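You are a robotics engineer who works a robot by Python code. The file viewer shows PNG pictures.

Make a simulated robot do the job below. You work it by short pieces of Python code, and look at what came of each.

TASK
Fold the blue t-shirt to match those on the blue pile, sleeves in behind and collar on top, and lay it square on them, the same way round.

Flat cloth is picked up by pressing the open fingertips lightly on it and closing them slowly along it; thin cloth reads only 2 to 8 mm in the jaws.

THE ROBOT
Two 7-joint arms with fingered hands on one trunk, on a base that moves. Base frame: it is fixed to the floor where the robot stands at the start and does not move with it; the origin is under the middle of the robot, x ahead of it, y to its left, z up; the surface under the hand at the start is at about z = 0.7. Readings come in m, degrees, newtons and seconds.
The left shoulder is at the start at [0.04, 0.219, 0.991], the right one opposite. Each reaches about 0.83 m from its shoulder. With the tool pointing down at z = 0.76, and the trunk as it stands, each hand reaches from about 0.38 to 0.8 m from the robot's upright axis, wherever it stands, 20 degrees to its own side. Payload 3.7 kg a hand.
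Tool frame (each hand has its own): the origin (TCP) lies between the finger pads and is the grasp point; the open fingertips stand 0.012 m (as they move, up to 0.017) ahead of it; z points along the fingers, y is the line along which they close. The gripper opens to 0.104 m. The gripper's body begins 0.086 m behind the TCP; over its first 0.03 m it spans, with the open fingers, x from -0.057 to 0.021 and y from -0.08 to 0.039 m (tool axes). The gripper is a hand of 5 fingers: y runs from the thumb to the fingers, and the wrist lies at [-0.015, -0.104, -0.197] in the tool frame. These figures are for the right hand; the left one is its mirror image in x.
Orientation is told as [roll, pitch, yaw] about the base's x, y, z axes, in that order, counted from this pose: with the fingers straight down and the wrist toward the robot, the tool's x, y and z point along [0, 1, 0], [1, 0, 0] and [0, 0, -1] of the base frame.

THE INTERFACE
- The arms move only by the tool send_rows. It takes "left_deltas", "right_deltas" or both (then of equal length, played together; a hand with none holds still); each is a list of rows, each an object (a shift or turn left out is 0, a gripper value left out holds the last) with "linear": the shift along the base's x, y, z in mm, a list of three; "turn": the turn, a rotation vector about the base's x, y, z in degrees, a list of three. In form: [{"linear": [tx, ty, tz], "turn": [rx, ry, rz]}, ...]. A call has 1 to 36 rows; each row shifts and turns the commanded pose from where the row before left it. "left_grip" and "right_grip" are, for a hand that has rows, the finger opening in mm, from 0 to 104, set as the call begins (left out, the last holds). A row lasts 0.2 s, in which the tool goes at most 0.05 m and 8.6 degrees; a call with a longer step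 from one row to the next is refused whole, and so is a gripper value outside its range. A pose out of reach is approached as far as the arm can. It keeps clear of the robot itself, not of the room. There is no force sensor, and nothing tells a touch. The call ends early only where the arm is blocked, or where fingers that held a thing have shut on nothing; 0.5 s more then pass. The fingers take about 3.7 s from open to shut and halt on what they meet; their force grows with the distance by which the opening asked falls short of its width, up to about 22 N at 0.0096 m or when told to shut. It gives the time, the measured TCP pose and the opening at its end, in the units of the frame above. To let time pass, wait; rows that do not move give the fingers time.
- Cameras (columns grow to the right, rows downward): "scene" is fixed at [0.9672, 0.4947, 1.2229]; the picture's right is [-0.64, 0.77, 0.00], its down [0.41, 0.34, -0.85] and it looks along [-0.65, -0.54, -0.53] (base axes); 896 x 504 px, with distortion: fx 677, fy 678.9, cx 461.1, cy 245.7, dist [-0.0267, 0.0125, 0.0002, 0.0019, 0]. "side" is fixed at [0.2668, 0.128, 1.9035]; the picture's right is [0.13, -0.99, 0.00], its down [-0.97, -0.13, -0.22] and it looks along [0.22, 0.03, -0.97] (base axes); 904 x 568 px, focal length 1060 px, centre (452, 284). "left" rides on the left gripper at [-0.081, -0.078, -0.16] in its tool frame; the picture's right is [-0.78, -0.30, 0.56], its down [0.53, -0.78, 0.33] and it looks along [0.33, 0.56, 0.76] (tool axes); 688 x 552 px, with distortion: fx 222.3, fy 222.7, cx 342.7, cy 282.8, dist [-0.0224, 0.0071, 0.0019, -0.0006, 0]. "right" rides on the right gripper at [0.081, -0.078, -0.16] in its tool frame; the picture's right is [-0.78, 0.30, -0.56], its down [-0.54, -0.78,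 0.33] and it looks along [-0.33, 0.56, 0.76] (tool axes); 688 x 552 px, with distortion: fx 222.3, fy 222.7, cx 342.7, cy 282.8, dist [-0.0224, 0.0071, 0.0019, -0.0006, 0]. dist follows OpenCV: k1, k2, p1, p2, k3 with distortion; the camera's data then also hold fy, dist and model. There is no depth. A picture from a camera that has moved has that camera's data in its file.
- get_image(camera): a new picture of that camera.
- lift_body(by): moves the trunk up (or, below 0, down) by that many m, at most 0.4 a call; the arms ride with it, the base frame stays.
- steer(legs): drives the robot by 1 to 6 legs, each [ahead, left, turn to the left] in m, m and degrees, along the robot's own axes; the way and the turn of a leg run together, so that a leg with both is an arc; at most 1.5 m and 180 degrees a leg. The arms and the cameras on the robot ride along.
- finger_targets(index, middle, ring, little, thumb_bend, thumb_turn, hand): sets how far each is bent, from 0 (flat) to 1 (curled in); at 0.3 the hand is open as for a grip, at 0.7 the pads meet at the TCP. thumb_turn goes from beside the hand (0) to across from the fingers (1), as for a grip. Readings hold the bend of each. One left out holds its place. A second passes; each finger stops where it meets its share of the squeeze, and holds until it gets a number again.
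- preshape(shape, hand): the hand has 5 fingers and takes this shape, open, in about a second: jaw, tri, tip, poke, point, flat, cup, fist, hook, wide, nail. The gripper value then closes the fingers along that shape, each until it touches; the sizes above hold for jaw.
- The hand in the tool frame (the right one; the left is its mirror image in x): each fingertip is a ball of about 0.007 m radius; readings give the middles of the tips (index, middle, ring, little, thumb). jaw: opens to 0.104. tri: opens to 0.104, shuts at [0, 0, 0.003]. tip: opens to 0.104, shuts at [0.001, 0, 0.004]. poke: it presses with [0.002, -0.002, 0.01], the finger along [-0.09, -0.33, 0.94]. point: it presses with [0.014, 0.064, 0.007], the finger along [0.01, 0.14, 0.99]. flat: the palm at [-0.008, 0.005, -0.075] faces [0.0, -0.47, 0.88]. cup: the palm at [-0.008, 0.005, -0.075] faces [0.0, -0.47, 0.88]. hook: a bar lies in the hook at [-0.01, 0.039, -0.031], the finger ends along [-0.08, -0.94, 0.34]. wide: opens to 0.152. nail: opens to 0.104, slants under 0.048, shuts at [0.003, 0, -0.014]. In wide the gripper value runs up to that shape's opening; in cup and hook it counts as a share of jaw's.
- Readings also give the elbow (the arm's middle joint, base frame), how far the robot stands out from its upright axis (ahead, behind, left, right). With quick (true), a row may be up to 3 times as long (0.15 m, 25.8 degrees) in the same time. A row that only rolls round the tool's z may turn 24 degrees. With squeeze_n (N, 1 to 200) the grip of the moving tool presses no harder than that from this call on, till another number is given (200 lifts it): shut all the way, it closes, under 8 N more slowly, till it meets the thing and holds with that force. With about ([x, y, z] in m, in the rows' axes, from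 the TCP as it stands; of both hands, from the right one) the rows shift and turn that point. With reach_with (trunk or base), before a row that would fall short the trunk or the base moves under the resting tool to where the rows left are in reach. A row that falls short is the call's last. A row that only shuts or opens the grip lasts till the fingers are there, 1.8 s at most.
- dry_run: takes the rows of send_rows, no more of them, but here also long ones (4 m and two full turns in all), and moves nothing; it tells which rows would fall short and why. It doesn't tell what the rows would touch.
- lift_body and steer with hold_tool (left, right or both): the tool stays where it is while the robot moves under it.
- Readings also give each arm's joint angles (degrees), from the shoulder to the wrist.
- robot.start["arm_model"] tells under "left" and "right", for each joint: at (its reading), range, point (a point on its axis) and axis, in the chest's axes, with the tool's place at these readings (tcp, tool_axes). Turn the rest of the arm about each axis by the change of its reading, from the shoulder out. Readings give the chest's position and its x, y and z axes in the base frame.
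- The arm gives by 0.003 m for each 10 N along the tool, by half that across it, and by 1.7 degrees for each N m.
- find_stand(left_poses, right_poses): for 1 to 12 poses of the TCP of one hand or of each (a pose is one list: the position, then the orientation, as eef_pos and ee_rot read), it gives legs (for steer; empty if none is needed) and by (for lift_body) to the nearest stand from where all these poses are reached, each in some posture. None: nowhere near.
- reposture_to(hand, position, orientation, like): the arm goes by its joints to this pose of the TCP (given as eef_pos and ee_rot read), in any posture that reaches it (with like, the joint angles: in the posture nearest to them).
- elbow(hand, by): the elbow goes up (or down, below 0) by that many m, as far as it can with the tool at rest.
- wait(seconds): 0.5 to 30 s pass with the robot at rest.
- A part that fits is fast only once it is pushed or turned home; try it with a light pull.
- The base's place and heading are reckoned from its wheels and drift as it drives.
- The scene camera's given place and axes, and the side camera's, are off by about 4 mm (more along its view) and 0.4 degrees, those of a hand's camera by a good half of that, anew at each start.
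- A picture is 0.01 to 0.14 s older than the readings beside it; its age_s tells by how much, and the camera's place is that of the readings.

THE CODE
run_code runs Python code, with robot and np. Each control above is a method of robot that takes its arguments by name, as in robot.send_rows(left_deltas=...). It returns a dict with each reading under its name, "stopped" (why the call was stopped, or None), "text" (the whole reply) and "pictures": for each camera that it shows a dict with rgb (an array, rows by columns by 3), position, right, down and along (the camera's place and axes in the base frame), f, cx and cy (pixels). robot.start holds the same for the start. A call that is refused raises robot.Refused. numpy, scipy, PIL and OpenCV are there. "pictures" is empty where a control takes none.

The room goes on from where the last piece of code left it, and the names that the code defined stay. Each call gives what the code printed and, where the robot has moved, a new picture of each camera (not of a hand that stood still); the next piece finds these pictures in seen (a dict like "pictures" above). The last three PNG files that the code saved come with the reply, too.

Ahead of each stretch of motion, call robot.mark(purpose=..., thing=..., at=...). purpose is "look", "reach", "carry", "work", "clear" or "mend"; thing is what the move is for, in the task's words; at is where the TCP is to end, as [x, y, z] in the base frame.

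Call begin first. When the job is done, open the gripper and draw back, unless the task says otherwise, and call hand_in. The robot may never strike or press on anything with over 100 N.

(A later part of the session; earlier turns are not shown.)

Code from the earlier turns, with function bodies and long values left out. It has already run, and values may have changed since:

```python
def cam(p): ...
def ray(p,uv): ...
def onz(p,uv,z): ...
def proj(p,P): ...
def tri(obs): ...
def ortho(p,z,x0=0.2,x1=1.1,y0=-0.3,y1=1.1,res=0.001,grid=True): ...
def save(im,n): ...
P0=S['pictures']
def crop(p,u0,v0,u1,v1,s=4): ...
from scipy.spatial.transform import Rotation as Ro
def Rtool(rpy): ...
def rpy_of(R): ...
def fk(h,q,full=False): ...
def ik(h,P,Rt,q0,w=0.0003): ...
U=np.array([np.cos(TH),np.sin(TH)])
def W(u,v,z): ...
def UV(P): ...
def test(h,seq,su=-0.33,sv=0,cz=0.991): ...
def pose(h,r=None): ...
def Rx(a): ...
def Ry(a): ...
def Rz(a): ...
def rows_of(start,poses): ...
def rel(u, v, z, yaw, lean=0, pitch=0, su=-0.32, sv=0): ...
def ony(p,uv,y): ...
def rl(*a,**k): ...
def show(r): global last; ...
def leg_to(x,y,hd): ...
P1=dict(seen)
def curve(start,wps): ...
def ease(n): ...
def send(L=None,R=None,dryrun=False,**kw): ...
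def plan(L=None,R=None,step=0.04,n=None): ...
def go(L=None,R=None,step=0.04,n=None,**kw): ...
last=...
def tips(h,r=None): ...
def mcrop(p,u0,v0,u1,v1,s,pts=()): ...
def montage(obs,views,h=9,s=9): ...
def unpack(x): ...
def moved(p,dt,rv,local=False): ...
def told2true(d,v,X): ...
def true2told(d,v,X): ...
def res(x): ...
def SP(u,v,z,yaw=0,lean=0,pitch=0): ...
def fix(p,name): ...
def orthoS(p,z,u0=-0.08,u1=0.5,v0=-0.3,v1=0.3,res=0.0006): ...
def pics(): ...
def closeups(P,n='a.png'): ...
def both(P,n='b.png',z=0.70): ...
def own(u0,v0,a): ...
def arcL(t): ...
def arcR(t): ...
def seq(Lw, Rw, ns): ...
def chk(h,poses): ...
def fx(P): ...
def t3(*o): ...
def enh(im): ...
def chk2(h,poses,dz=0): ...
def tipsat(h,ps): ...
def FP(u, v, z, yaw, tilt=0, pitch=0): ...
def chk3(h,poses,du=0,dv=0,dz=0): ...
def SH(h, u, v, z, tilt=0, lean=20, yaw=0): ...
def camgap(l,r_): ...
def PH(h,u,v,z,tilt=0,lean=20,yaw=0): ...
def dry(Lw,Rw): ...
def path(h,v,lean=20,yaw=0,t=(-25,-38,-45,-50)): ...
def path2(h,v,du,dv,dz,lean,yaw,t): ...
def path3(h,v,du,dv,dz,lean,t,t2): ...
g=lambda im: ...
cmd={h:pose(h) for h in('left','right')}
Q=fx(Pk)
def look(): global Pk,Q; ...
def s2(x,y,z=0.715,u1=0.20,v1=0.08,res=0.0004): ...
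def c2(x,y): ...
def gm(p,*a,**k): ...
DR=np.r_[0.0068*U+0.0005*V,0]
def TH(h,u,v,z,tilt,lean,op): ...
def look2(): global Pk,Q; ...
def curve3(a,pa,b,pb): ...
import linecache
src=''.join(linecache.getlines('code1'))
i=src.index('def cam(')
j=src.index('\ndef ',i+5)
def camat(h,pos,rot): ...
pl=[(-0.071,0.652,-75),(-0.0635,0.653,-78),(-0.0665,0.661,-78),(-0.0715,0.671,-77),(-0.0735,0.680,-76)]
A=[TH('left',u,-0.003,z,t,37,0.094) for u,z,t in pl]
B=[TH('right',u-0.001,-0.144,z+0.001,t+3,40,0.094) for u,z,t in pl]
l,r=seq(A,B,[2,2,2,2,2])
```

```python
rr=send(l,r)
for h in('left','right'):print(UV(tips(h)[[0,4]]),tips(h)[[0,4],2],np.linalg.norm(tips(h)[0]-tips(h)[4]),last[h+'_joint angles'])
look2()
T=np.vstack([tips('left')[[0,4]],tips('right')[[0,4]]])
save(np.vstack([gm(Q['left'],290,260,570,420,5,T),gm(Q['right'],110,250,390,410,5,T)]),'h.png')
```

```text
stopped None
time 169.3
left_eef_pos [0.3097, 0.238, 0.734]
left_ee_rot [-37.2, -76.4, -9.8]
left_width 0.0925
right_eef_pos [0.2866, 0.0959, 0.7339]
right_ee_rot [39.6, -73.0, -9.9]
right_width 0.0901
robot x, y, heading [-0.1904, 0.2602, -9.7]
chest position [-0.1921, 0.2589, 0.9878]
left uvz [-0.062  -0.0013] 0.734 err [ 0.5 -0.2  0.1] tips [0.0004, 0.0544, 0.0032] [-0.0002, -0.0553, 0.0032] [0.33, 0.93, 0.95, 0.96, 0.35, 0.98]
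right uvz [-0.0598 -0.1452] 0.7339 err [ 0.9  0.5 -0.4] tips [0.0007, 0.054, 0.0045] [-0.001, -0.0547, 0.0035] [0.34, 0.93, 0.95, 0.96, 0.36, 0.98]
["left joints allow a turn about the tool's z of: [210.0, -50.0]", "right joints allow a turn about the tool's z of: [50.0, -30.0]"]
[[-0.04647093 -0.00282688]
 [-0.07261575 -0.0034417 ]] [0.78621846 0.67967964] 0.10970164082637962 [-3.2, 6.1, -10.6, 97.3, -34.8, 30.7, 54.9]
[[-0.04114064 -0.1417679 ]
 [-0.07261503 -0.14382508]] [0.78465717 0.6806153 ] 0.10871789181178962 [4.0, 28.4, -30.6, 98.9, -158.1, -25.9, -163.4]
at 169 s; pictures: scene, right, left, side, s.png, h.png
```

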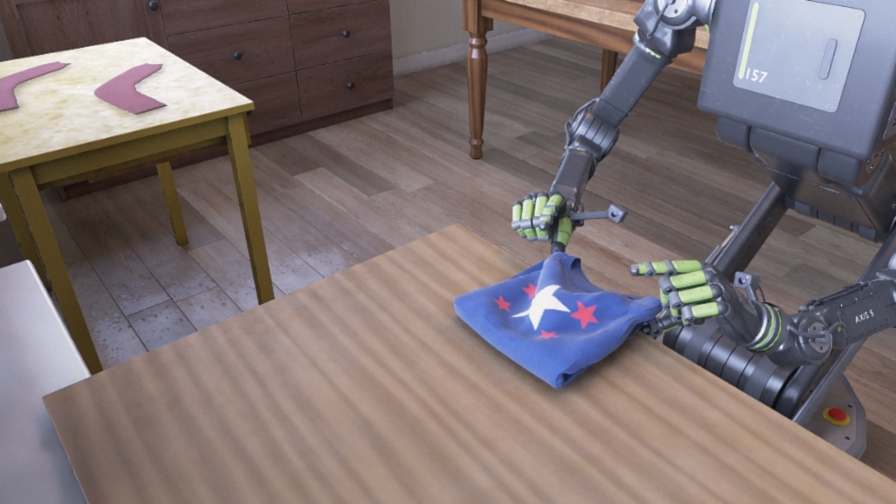

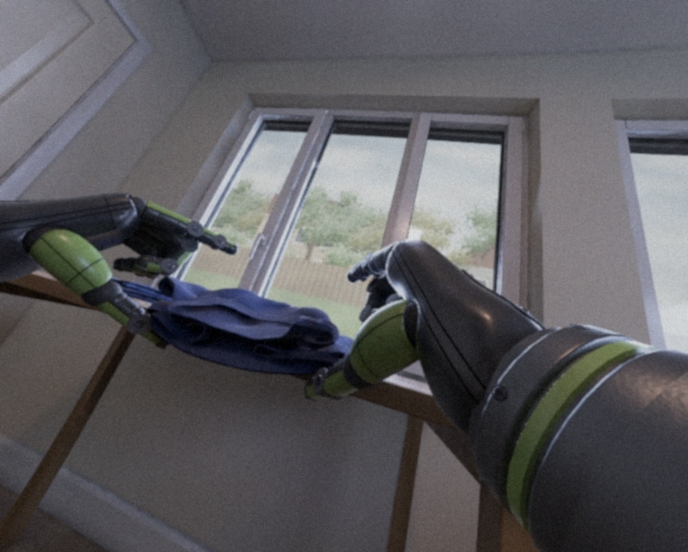

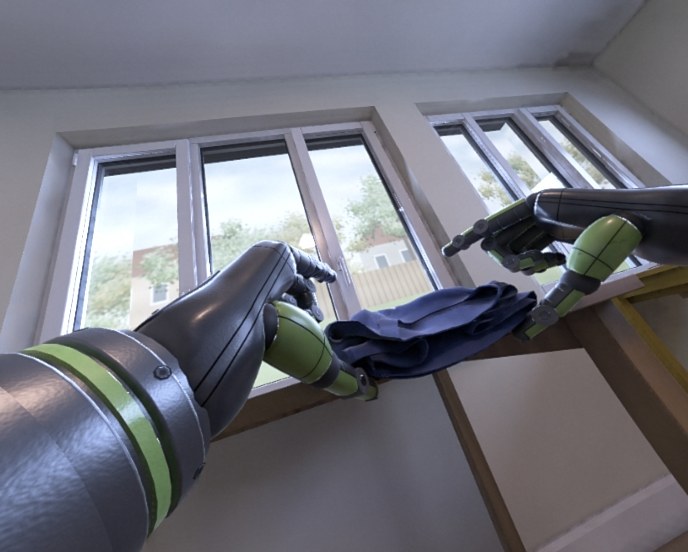

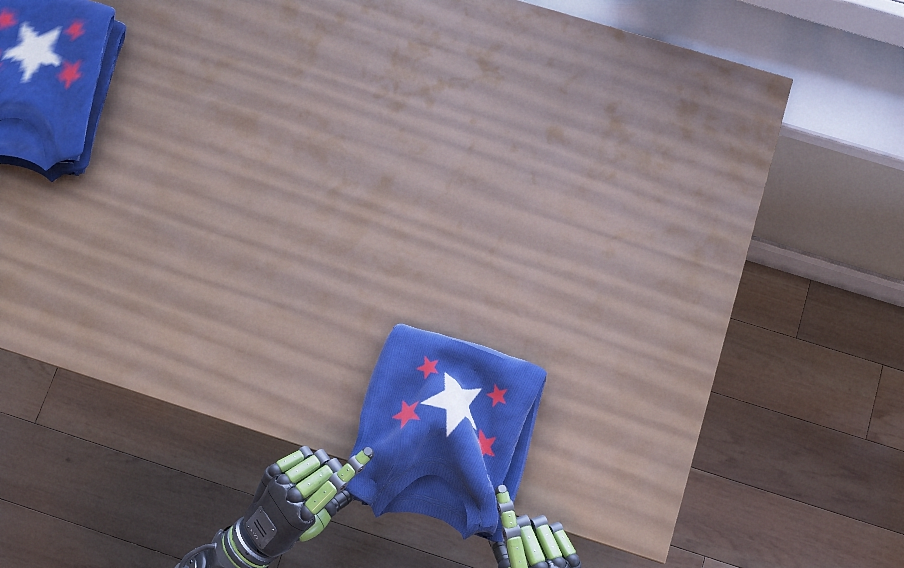

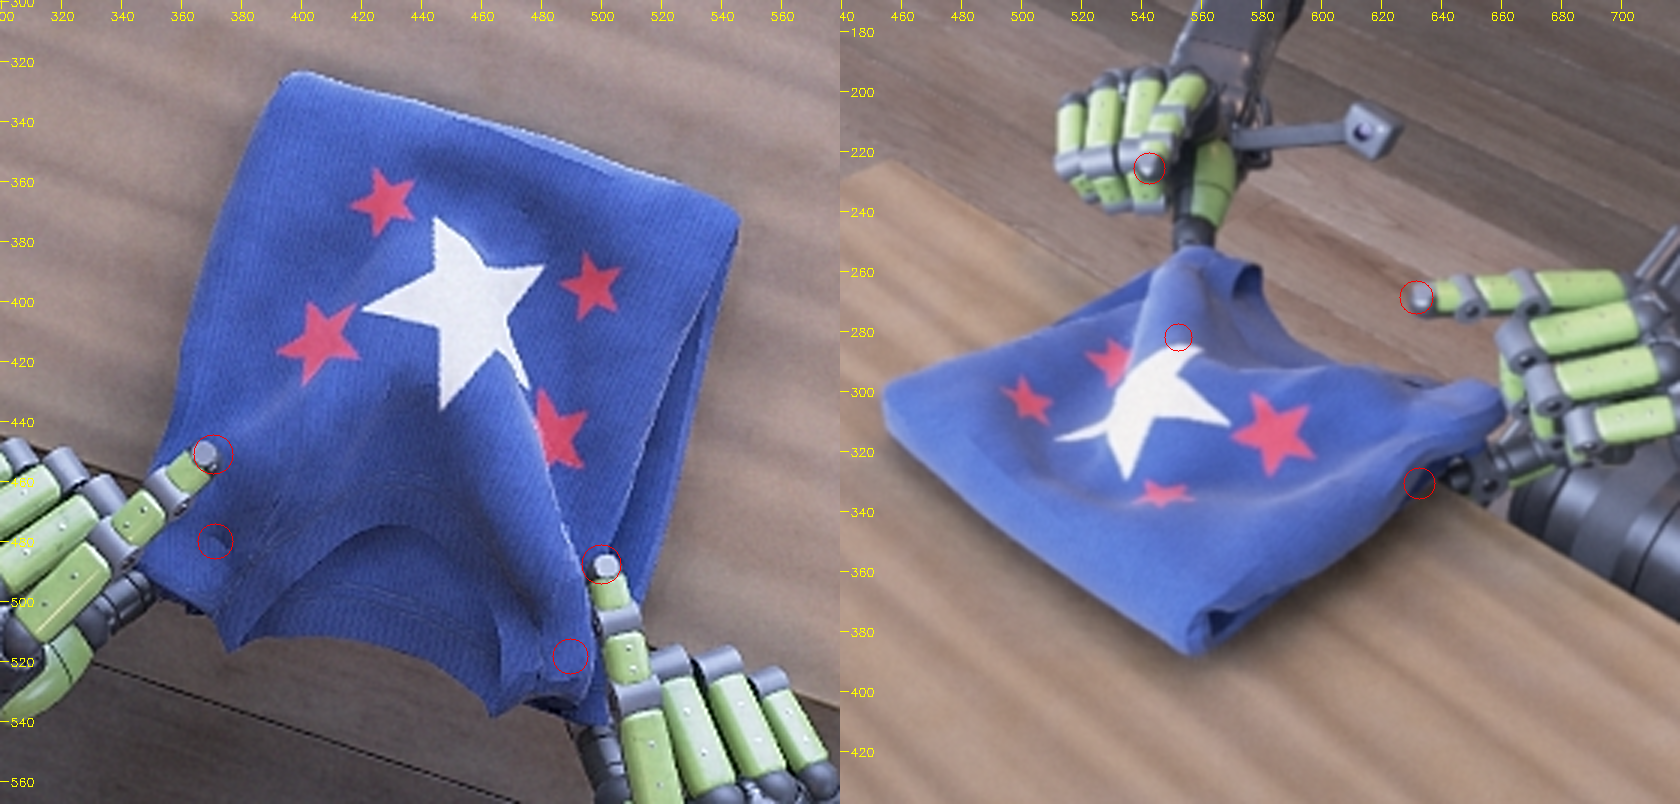

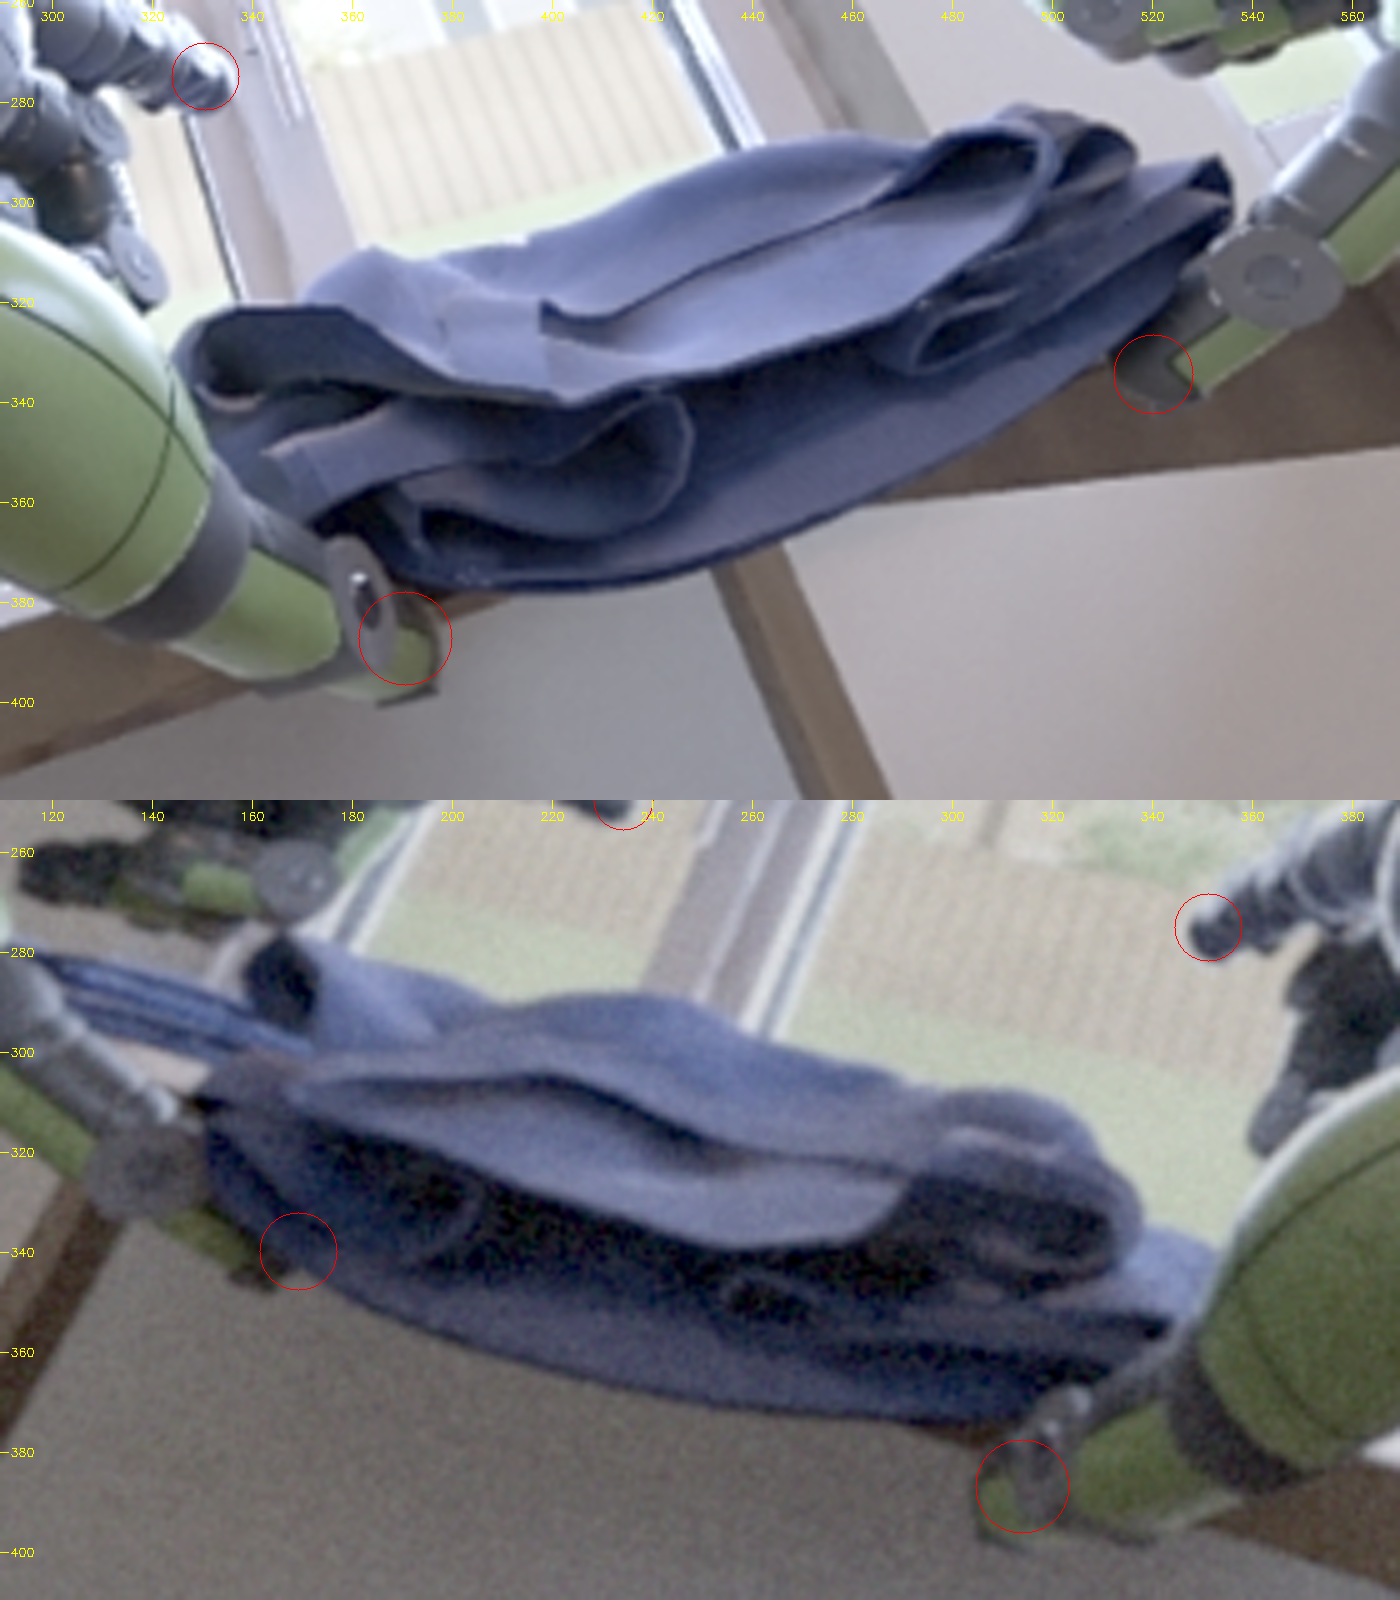

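```python
A=TH('left',-0.0735,-0.0035,0.704,-76,37,0.002);B=TH('right',-0.074,-0.144,0.704,-73,40,0.002)
def lin(h,P,n):
    a=cmd[h];rv=Ro.from_matrix(P[1]@a[1].T).as_rotvec()
    return [(a[0]+(P[0]-a[0])*t,Ro.from_rotvec(rv*t).as_matrix()@a[1]) for t in np.arange(1,n+1)/n]
l=lin('left',A,15)+[A]*2;r=lin('right',B,15)+[B]*2
if send(l,r,dryrun=True):
    rr=send(l,r,left_grip=0,right_grip=0,squeeze_n=12)
for h in('left','right'):print(UV(tips(h)[[0,4]]),tips(h)[[0,4],2],np.linalg.norm(tips(h)[0]-tips(h)[4]),last[h+'_joint angles'])
look2()
T=np.vstack([tips('left')[[0,4]],tips('right')[[0,4]]])
save(np.vstack([gm(Q['left'],290,230,570,390,5,T),gm(Q['right'],110,230,390,390,5,T)]),'h.png')
```

```text
dry ok
stopped None
time 173.2
left_eef_pos [0.2996, 0.2393, 0.7132]
left_ee_rot [-37.2, -76.4, -9.7]
left_width 0.0
right_eef_pos [0.2739, 0.0977, 0.7135]
right_ee_rot [39.7, -73.1, -10.1]
right_width 0.0
robot x, y, heading [-0.1904, 0.2602, -9.7]
chest position [-0.1923, 0.2589, 0.9878]
left uvz [-0.0722 -0.0018] 0.7132 err [ 1.5 -0.3 -0.1] tips [-0.0014, 0.0058, 0.0046] [0.0003, -0.0124, 0.0036] [0.68, 0.95, 0.97, 0.99, 0.69, 1.0]
right uvz [-0.0726 -0.1457] 0.7135 err [1.  0.1 0.2] tips [0.002, 0.0051, 0.004] [-0.0001, -0.0135, 0.004] [0.67, 0.95, 0.97, 0.99, 0.69, 1.0]
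["left joints allow a turn about the tool's z of: [210.0, -50.0]", "right joints allow a turn about the tool's z of: [50.0, -20.0]"]
[[-0.06802534 -0.00565089]
 [-0.0720937  -0.00372054]] [0.71817484 0.70043076] 0.018306556202628603 [-5.1, 4.8, -9.5, 94.8, -34.1, 34.7, 52.1]
[[-0.06941976 -0.14160203]
 [-0.07354334 -0.14321777]] [0.71785647 0.69966978] 0.018718172987767758 [1.9, 28.3, -31.4, 97.1, -158.8, -29.6, -164.0]
at 173 s; pictures: scene, right, left, side, s.png, h.png
```

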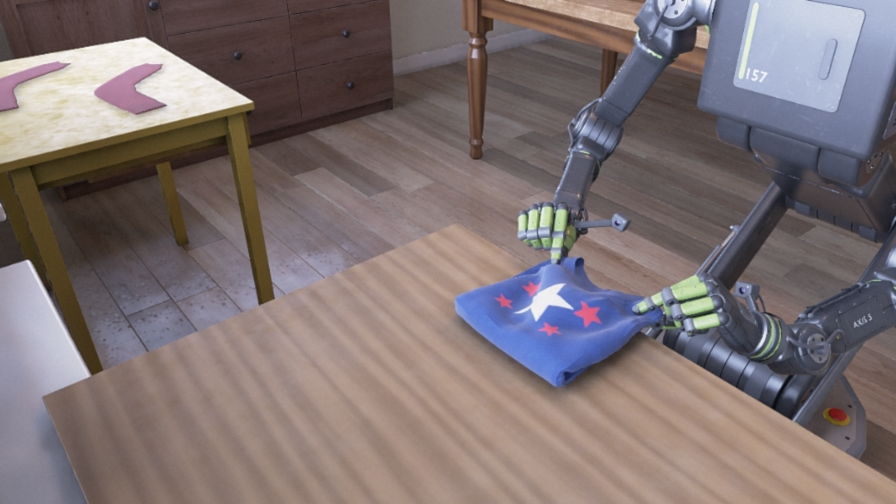

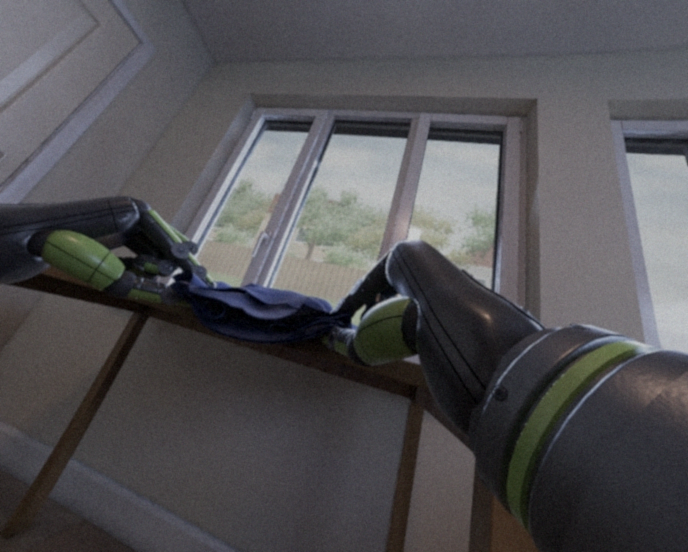

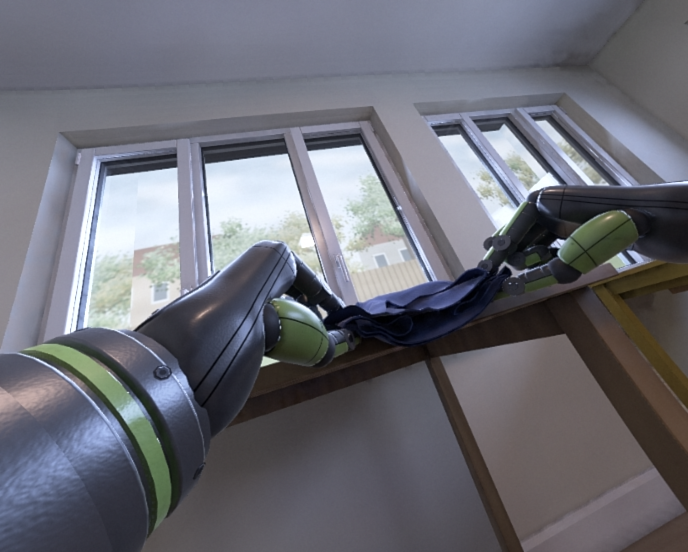

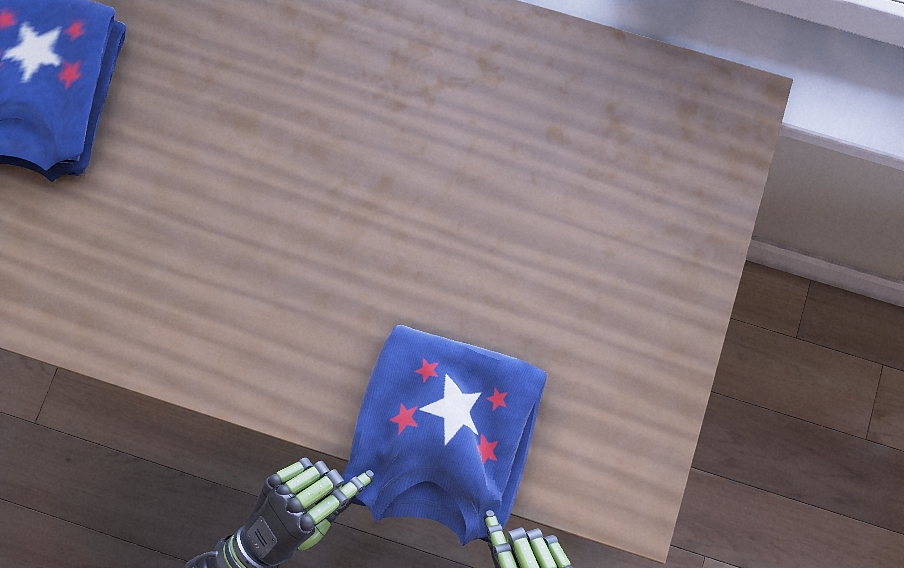

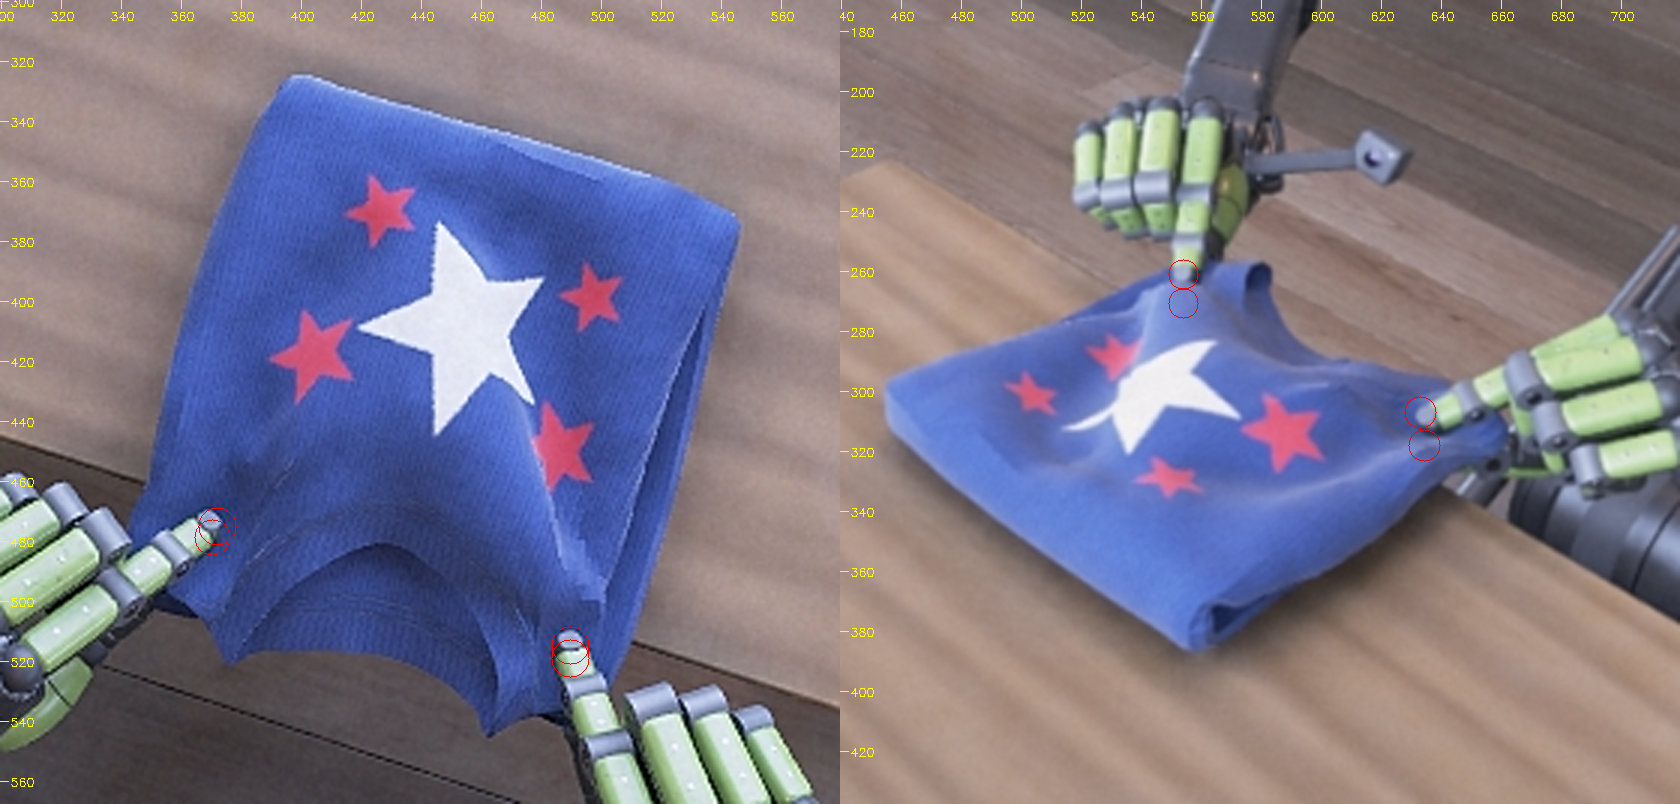

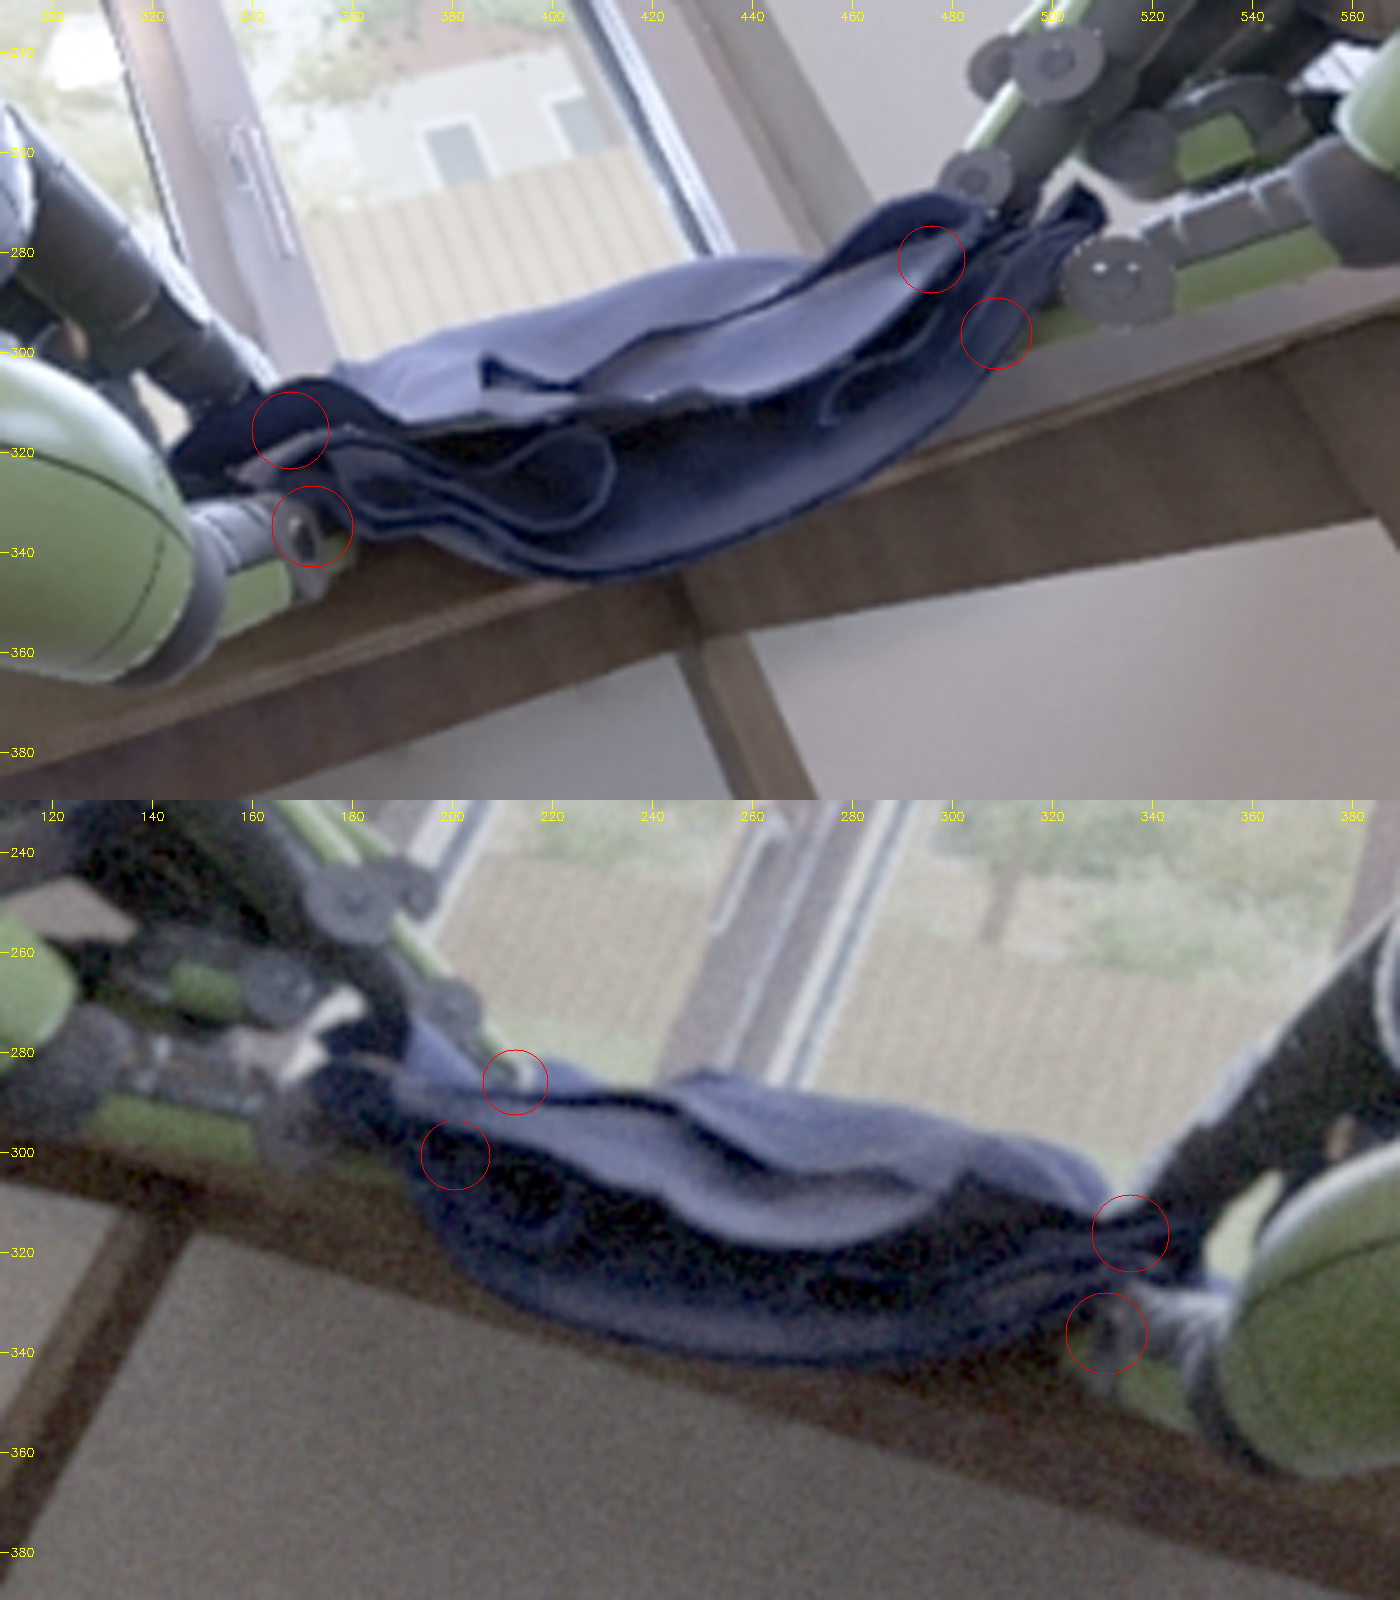

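```python
a=P0['left'];b=P1['left']
save(np.hstack([gm(a,0,330,420,552,2),gm(b,150,330,570,552,2)]),'h.png')
for px in[(263,450),(263,480),(264,530)]:print('P0',onz(a,px,0.0))
for px in[(287,410),(295,470),(300,520)]:print('P1',onz(b,px,0.0))
print('table corner',onz(a,(232,449),0.696),onz(b,(303,537),0.696),onz(b,(283,380),0.696))
print(last['stands out'],last['left_elbow'],last['right_elbow'])
```

```text
P0 [[0.48979433 1.68585147 0.        ]]
P0 [[0.34567433 1.70929817 0.        ]]
P0 [[0.13569281 1.73417767 0.        ]]
P1 [[0.92742246 1.58278731 0.        ]]
P1 [[0.63221721 1.6396745  0.        ]]
P1 [[0.43756496 1.68820205 0.        ]]
table corner [[0.45485028 0.93797837 0.696     ]] [[0.44897759 0.95024808 0.696     ]] [[0.72580252 0.8949484  0.696     ]]
[0.5, 0.43, 0.3, 0.44] [-0.1209, 0.493, 0.672] [-0.186, -0.1069, 0.705]
at 173 s; pictures: h.png
```

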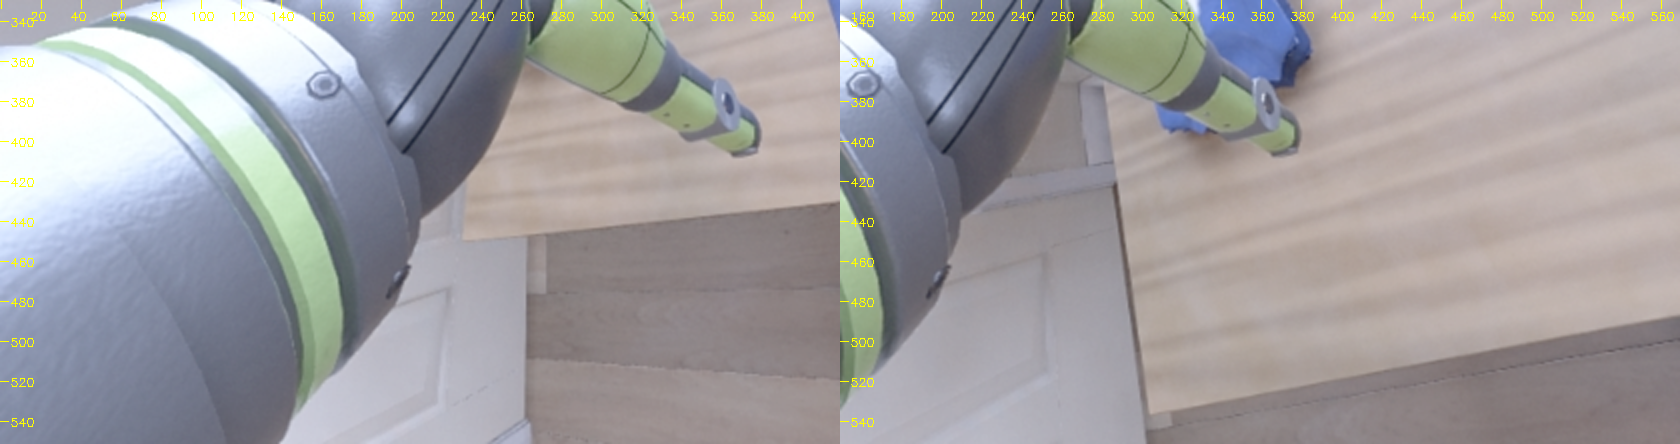

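```python
off={h:np.array(last[h+'_fingertips'])[[0,4]].mean(0) for h in('left','right')};print(off)
robot.mark(purpose='carry',thing='folded blue t-shirt',at=list(W(0.085,-0.073,0.955)))
wp=[(-0.058,0.735,-68,0.002),(0.005,0.805,-52,0.003),(0.075,0.875,-39,0.003),(0.085,0.955,-32,0.003)]
Lw=[PH('left',u,-0.0047+s,z,t-(2 if t<-60 else 0),37) for u,z,t,s in wp]
Rw=[PH('right',u-0.001,-0.1424-s,z,t,40) for u,z,t,s in wp]
l,r=seq(Lw,Rw,[3,4,4,4]);print(len(l),camgap(l,r))
if send(l,r,dryrun=True):
    rr=send(l,r)
for h in('left','right'):print(UV(tips(h)[[0,4]]),tips(h)[[0,4],2],np.linalg.norm(tips(h)[0]-tips(h)[4]),last[h+'_joint angles'],last[h+'_elbow'])
```

```text
{'left': array([-0.00055, -0.0033 ,  0.0041 ]), 'right': array([ 0.00095, -0.0042 ,  0.004  ])}
17 0.2171230089012205
dry ok
stopped None
time 177.9
left_eef_pos [0.4567, 0.2147, 0.9586]
left_ee_rot [-37.0, -32.2, -10.1]
left_width 0.0
right_eef_pos [0.4306, 0.0667, 0.9594]
right_ee_rot [39.9, -32.2, -10.1]
right_width 0.0
robot x, y, heading [-0.1904, 0.2602, -9.7]
chest position [-0.1898, 0.2591, 0.9875]
left uvz [0.0868 0.0015] 0.9586 err [ 0.6  0.2 -0.6] tips [-0.0018, 0.0039, 0.0044] [0.0003, -0.0124, 0.0036] [0.69, 1.0, 1.0, 1.0, 0.7, 1.0]
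right uvz [ 0.0871 -0.1487] 0.9594 err [ 0.8 -0.2  0.1] tips [0.0019, 0.0036, 0.0044] [-0.0001, -0.0135, 0.004] [0.68, 1.0, 1.0, 1.0, 0.7, 1.0]
["left joints allow a turn about the tool's z of: [20.0, -150.0]", "right joints allow a turn about the tool's z of: [150.0, -20.0]"]
[[ 0.09142004 -0.00253752]
 [ 0.07796009 -0.00037893]] [0.95862135 0.94940668] 0.016454178800535756 [78.6, 39.4, -65.9, 95.2, 44.2, -37.2, 68.6] [0.1642, 0.612, 0.9448]
[[ 0.09127894 -0.14445554]
 [ 0.07732914 -0.14624645]] [0.95949331 0.94955521] 0.017221207855432144 [54.4, 23.5, -24.3, 95.6, -135.8, 55.4, -142.6] [0.0381, -0.1221, 0.831]
at 178 s; pictures: scene, right, left, side
```

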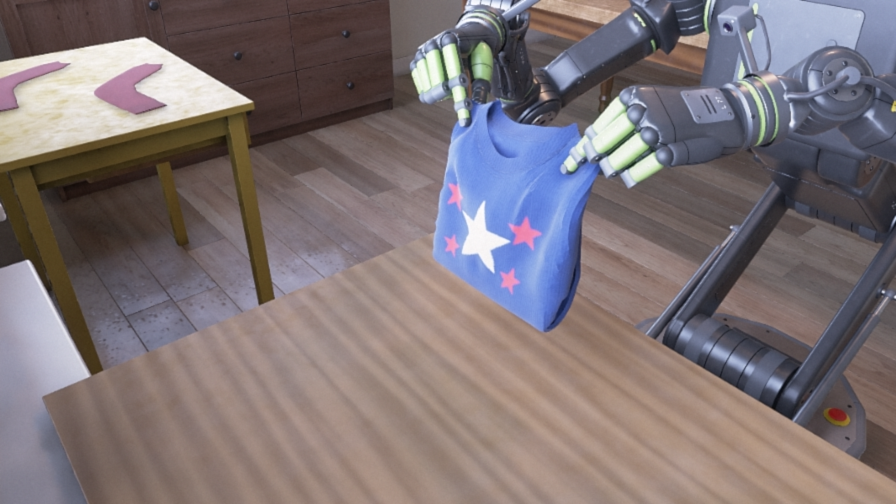

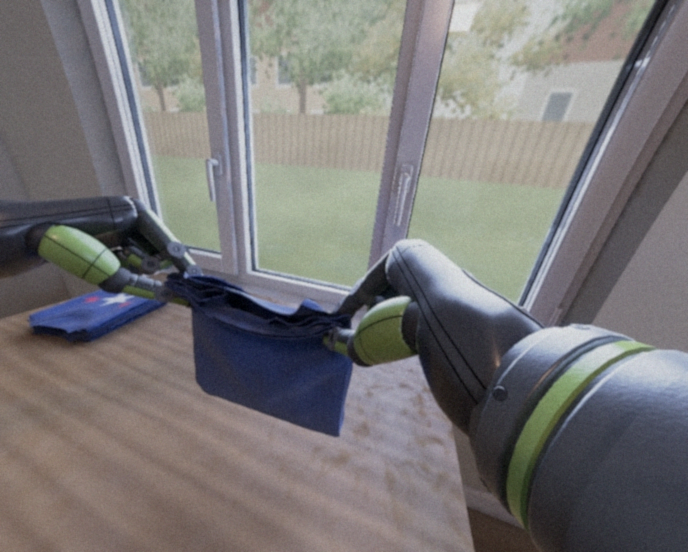

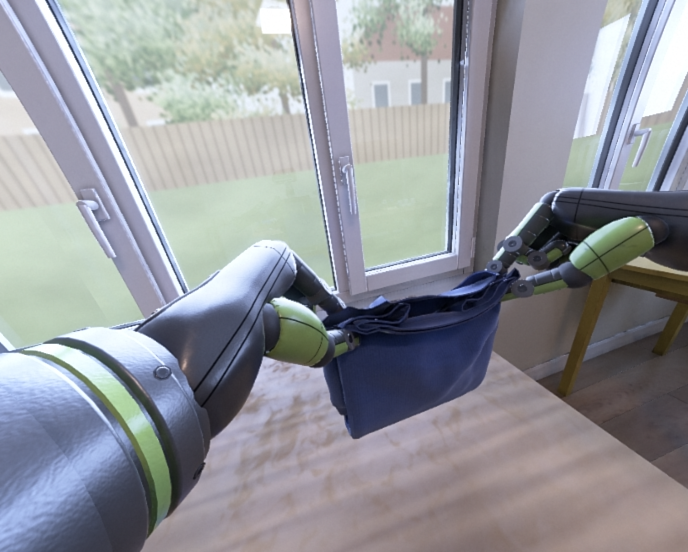

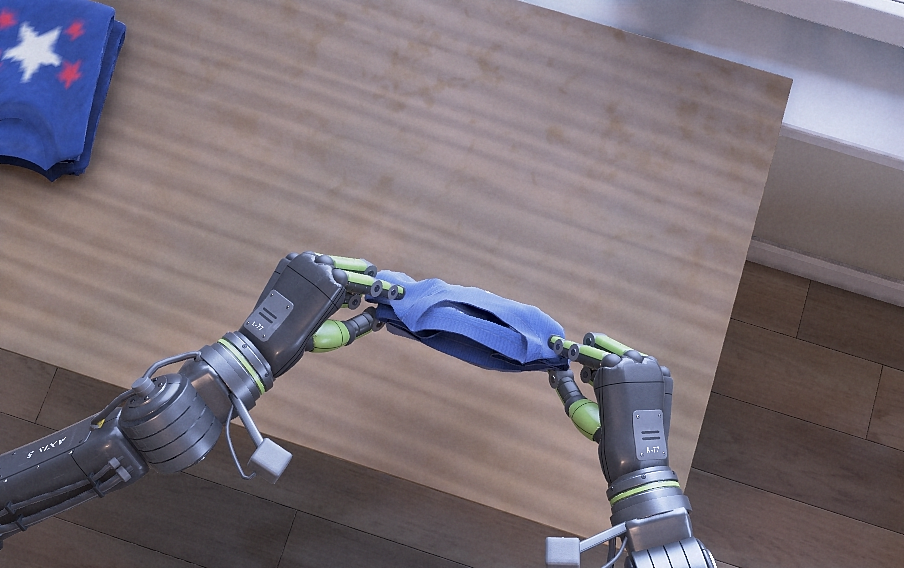

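```python
Pk=pics();Q=fx(Pk)
for k in('side','scene'):
    Q[k+'T']=dict(Q[k]);Q[k+'T']['position']=np.array(Q[k]['position'])-DR
T=np.vstack([tips('left')[[0,4]],tips('right')[[0,4]]])
save(np.hstack([mcrop(Q['sceneT'],400,70,680,350,3,T),mcrop(Q['sideT'],340,170,620,450,3,T)]),'s.png')
save(np.hstack([gm(Q['left'],300,240,540,460,4,T),gm(Q['right'],150,240,390,460,4,T)]),'h.png')
save(gm(Q['right'],10,270,190,360,8),'p.png')
print(last['time'],last['robot x, y, heading'],last['stands out'])
```

```text
177.9 [-0.1904, 0.2602, -9.7] [0.67, 0.43, 0.48, 0.41]
at 178 s; pictures: s.png, h.png, p.png
```

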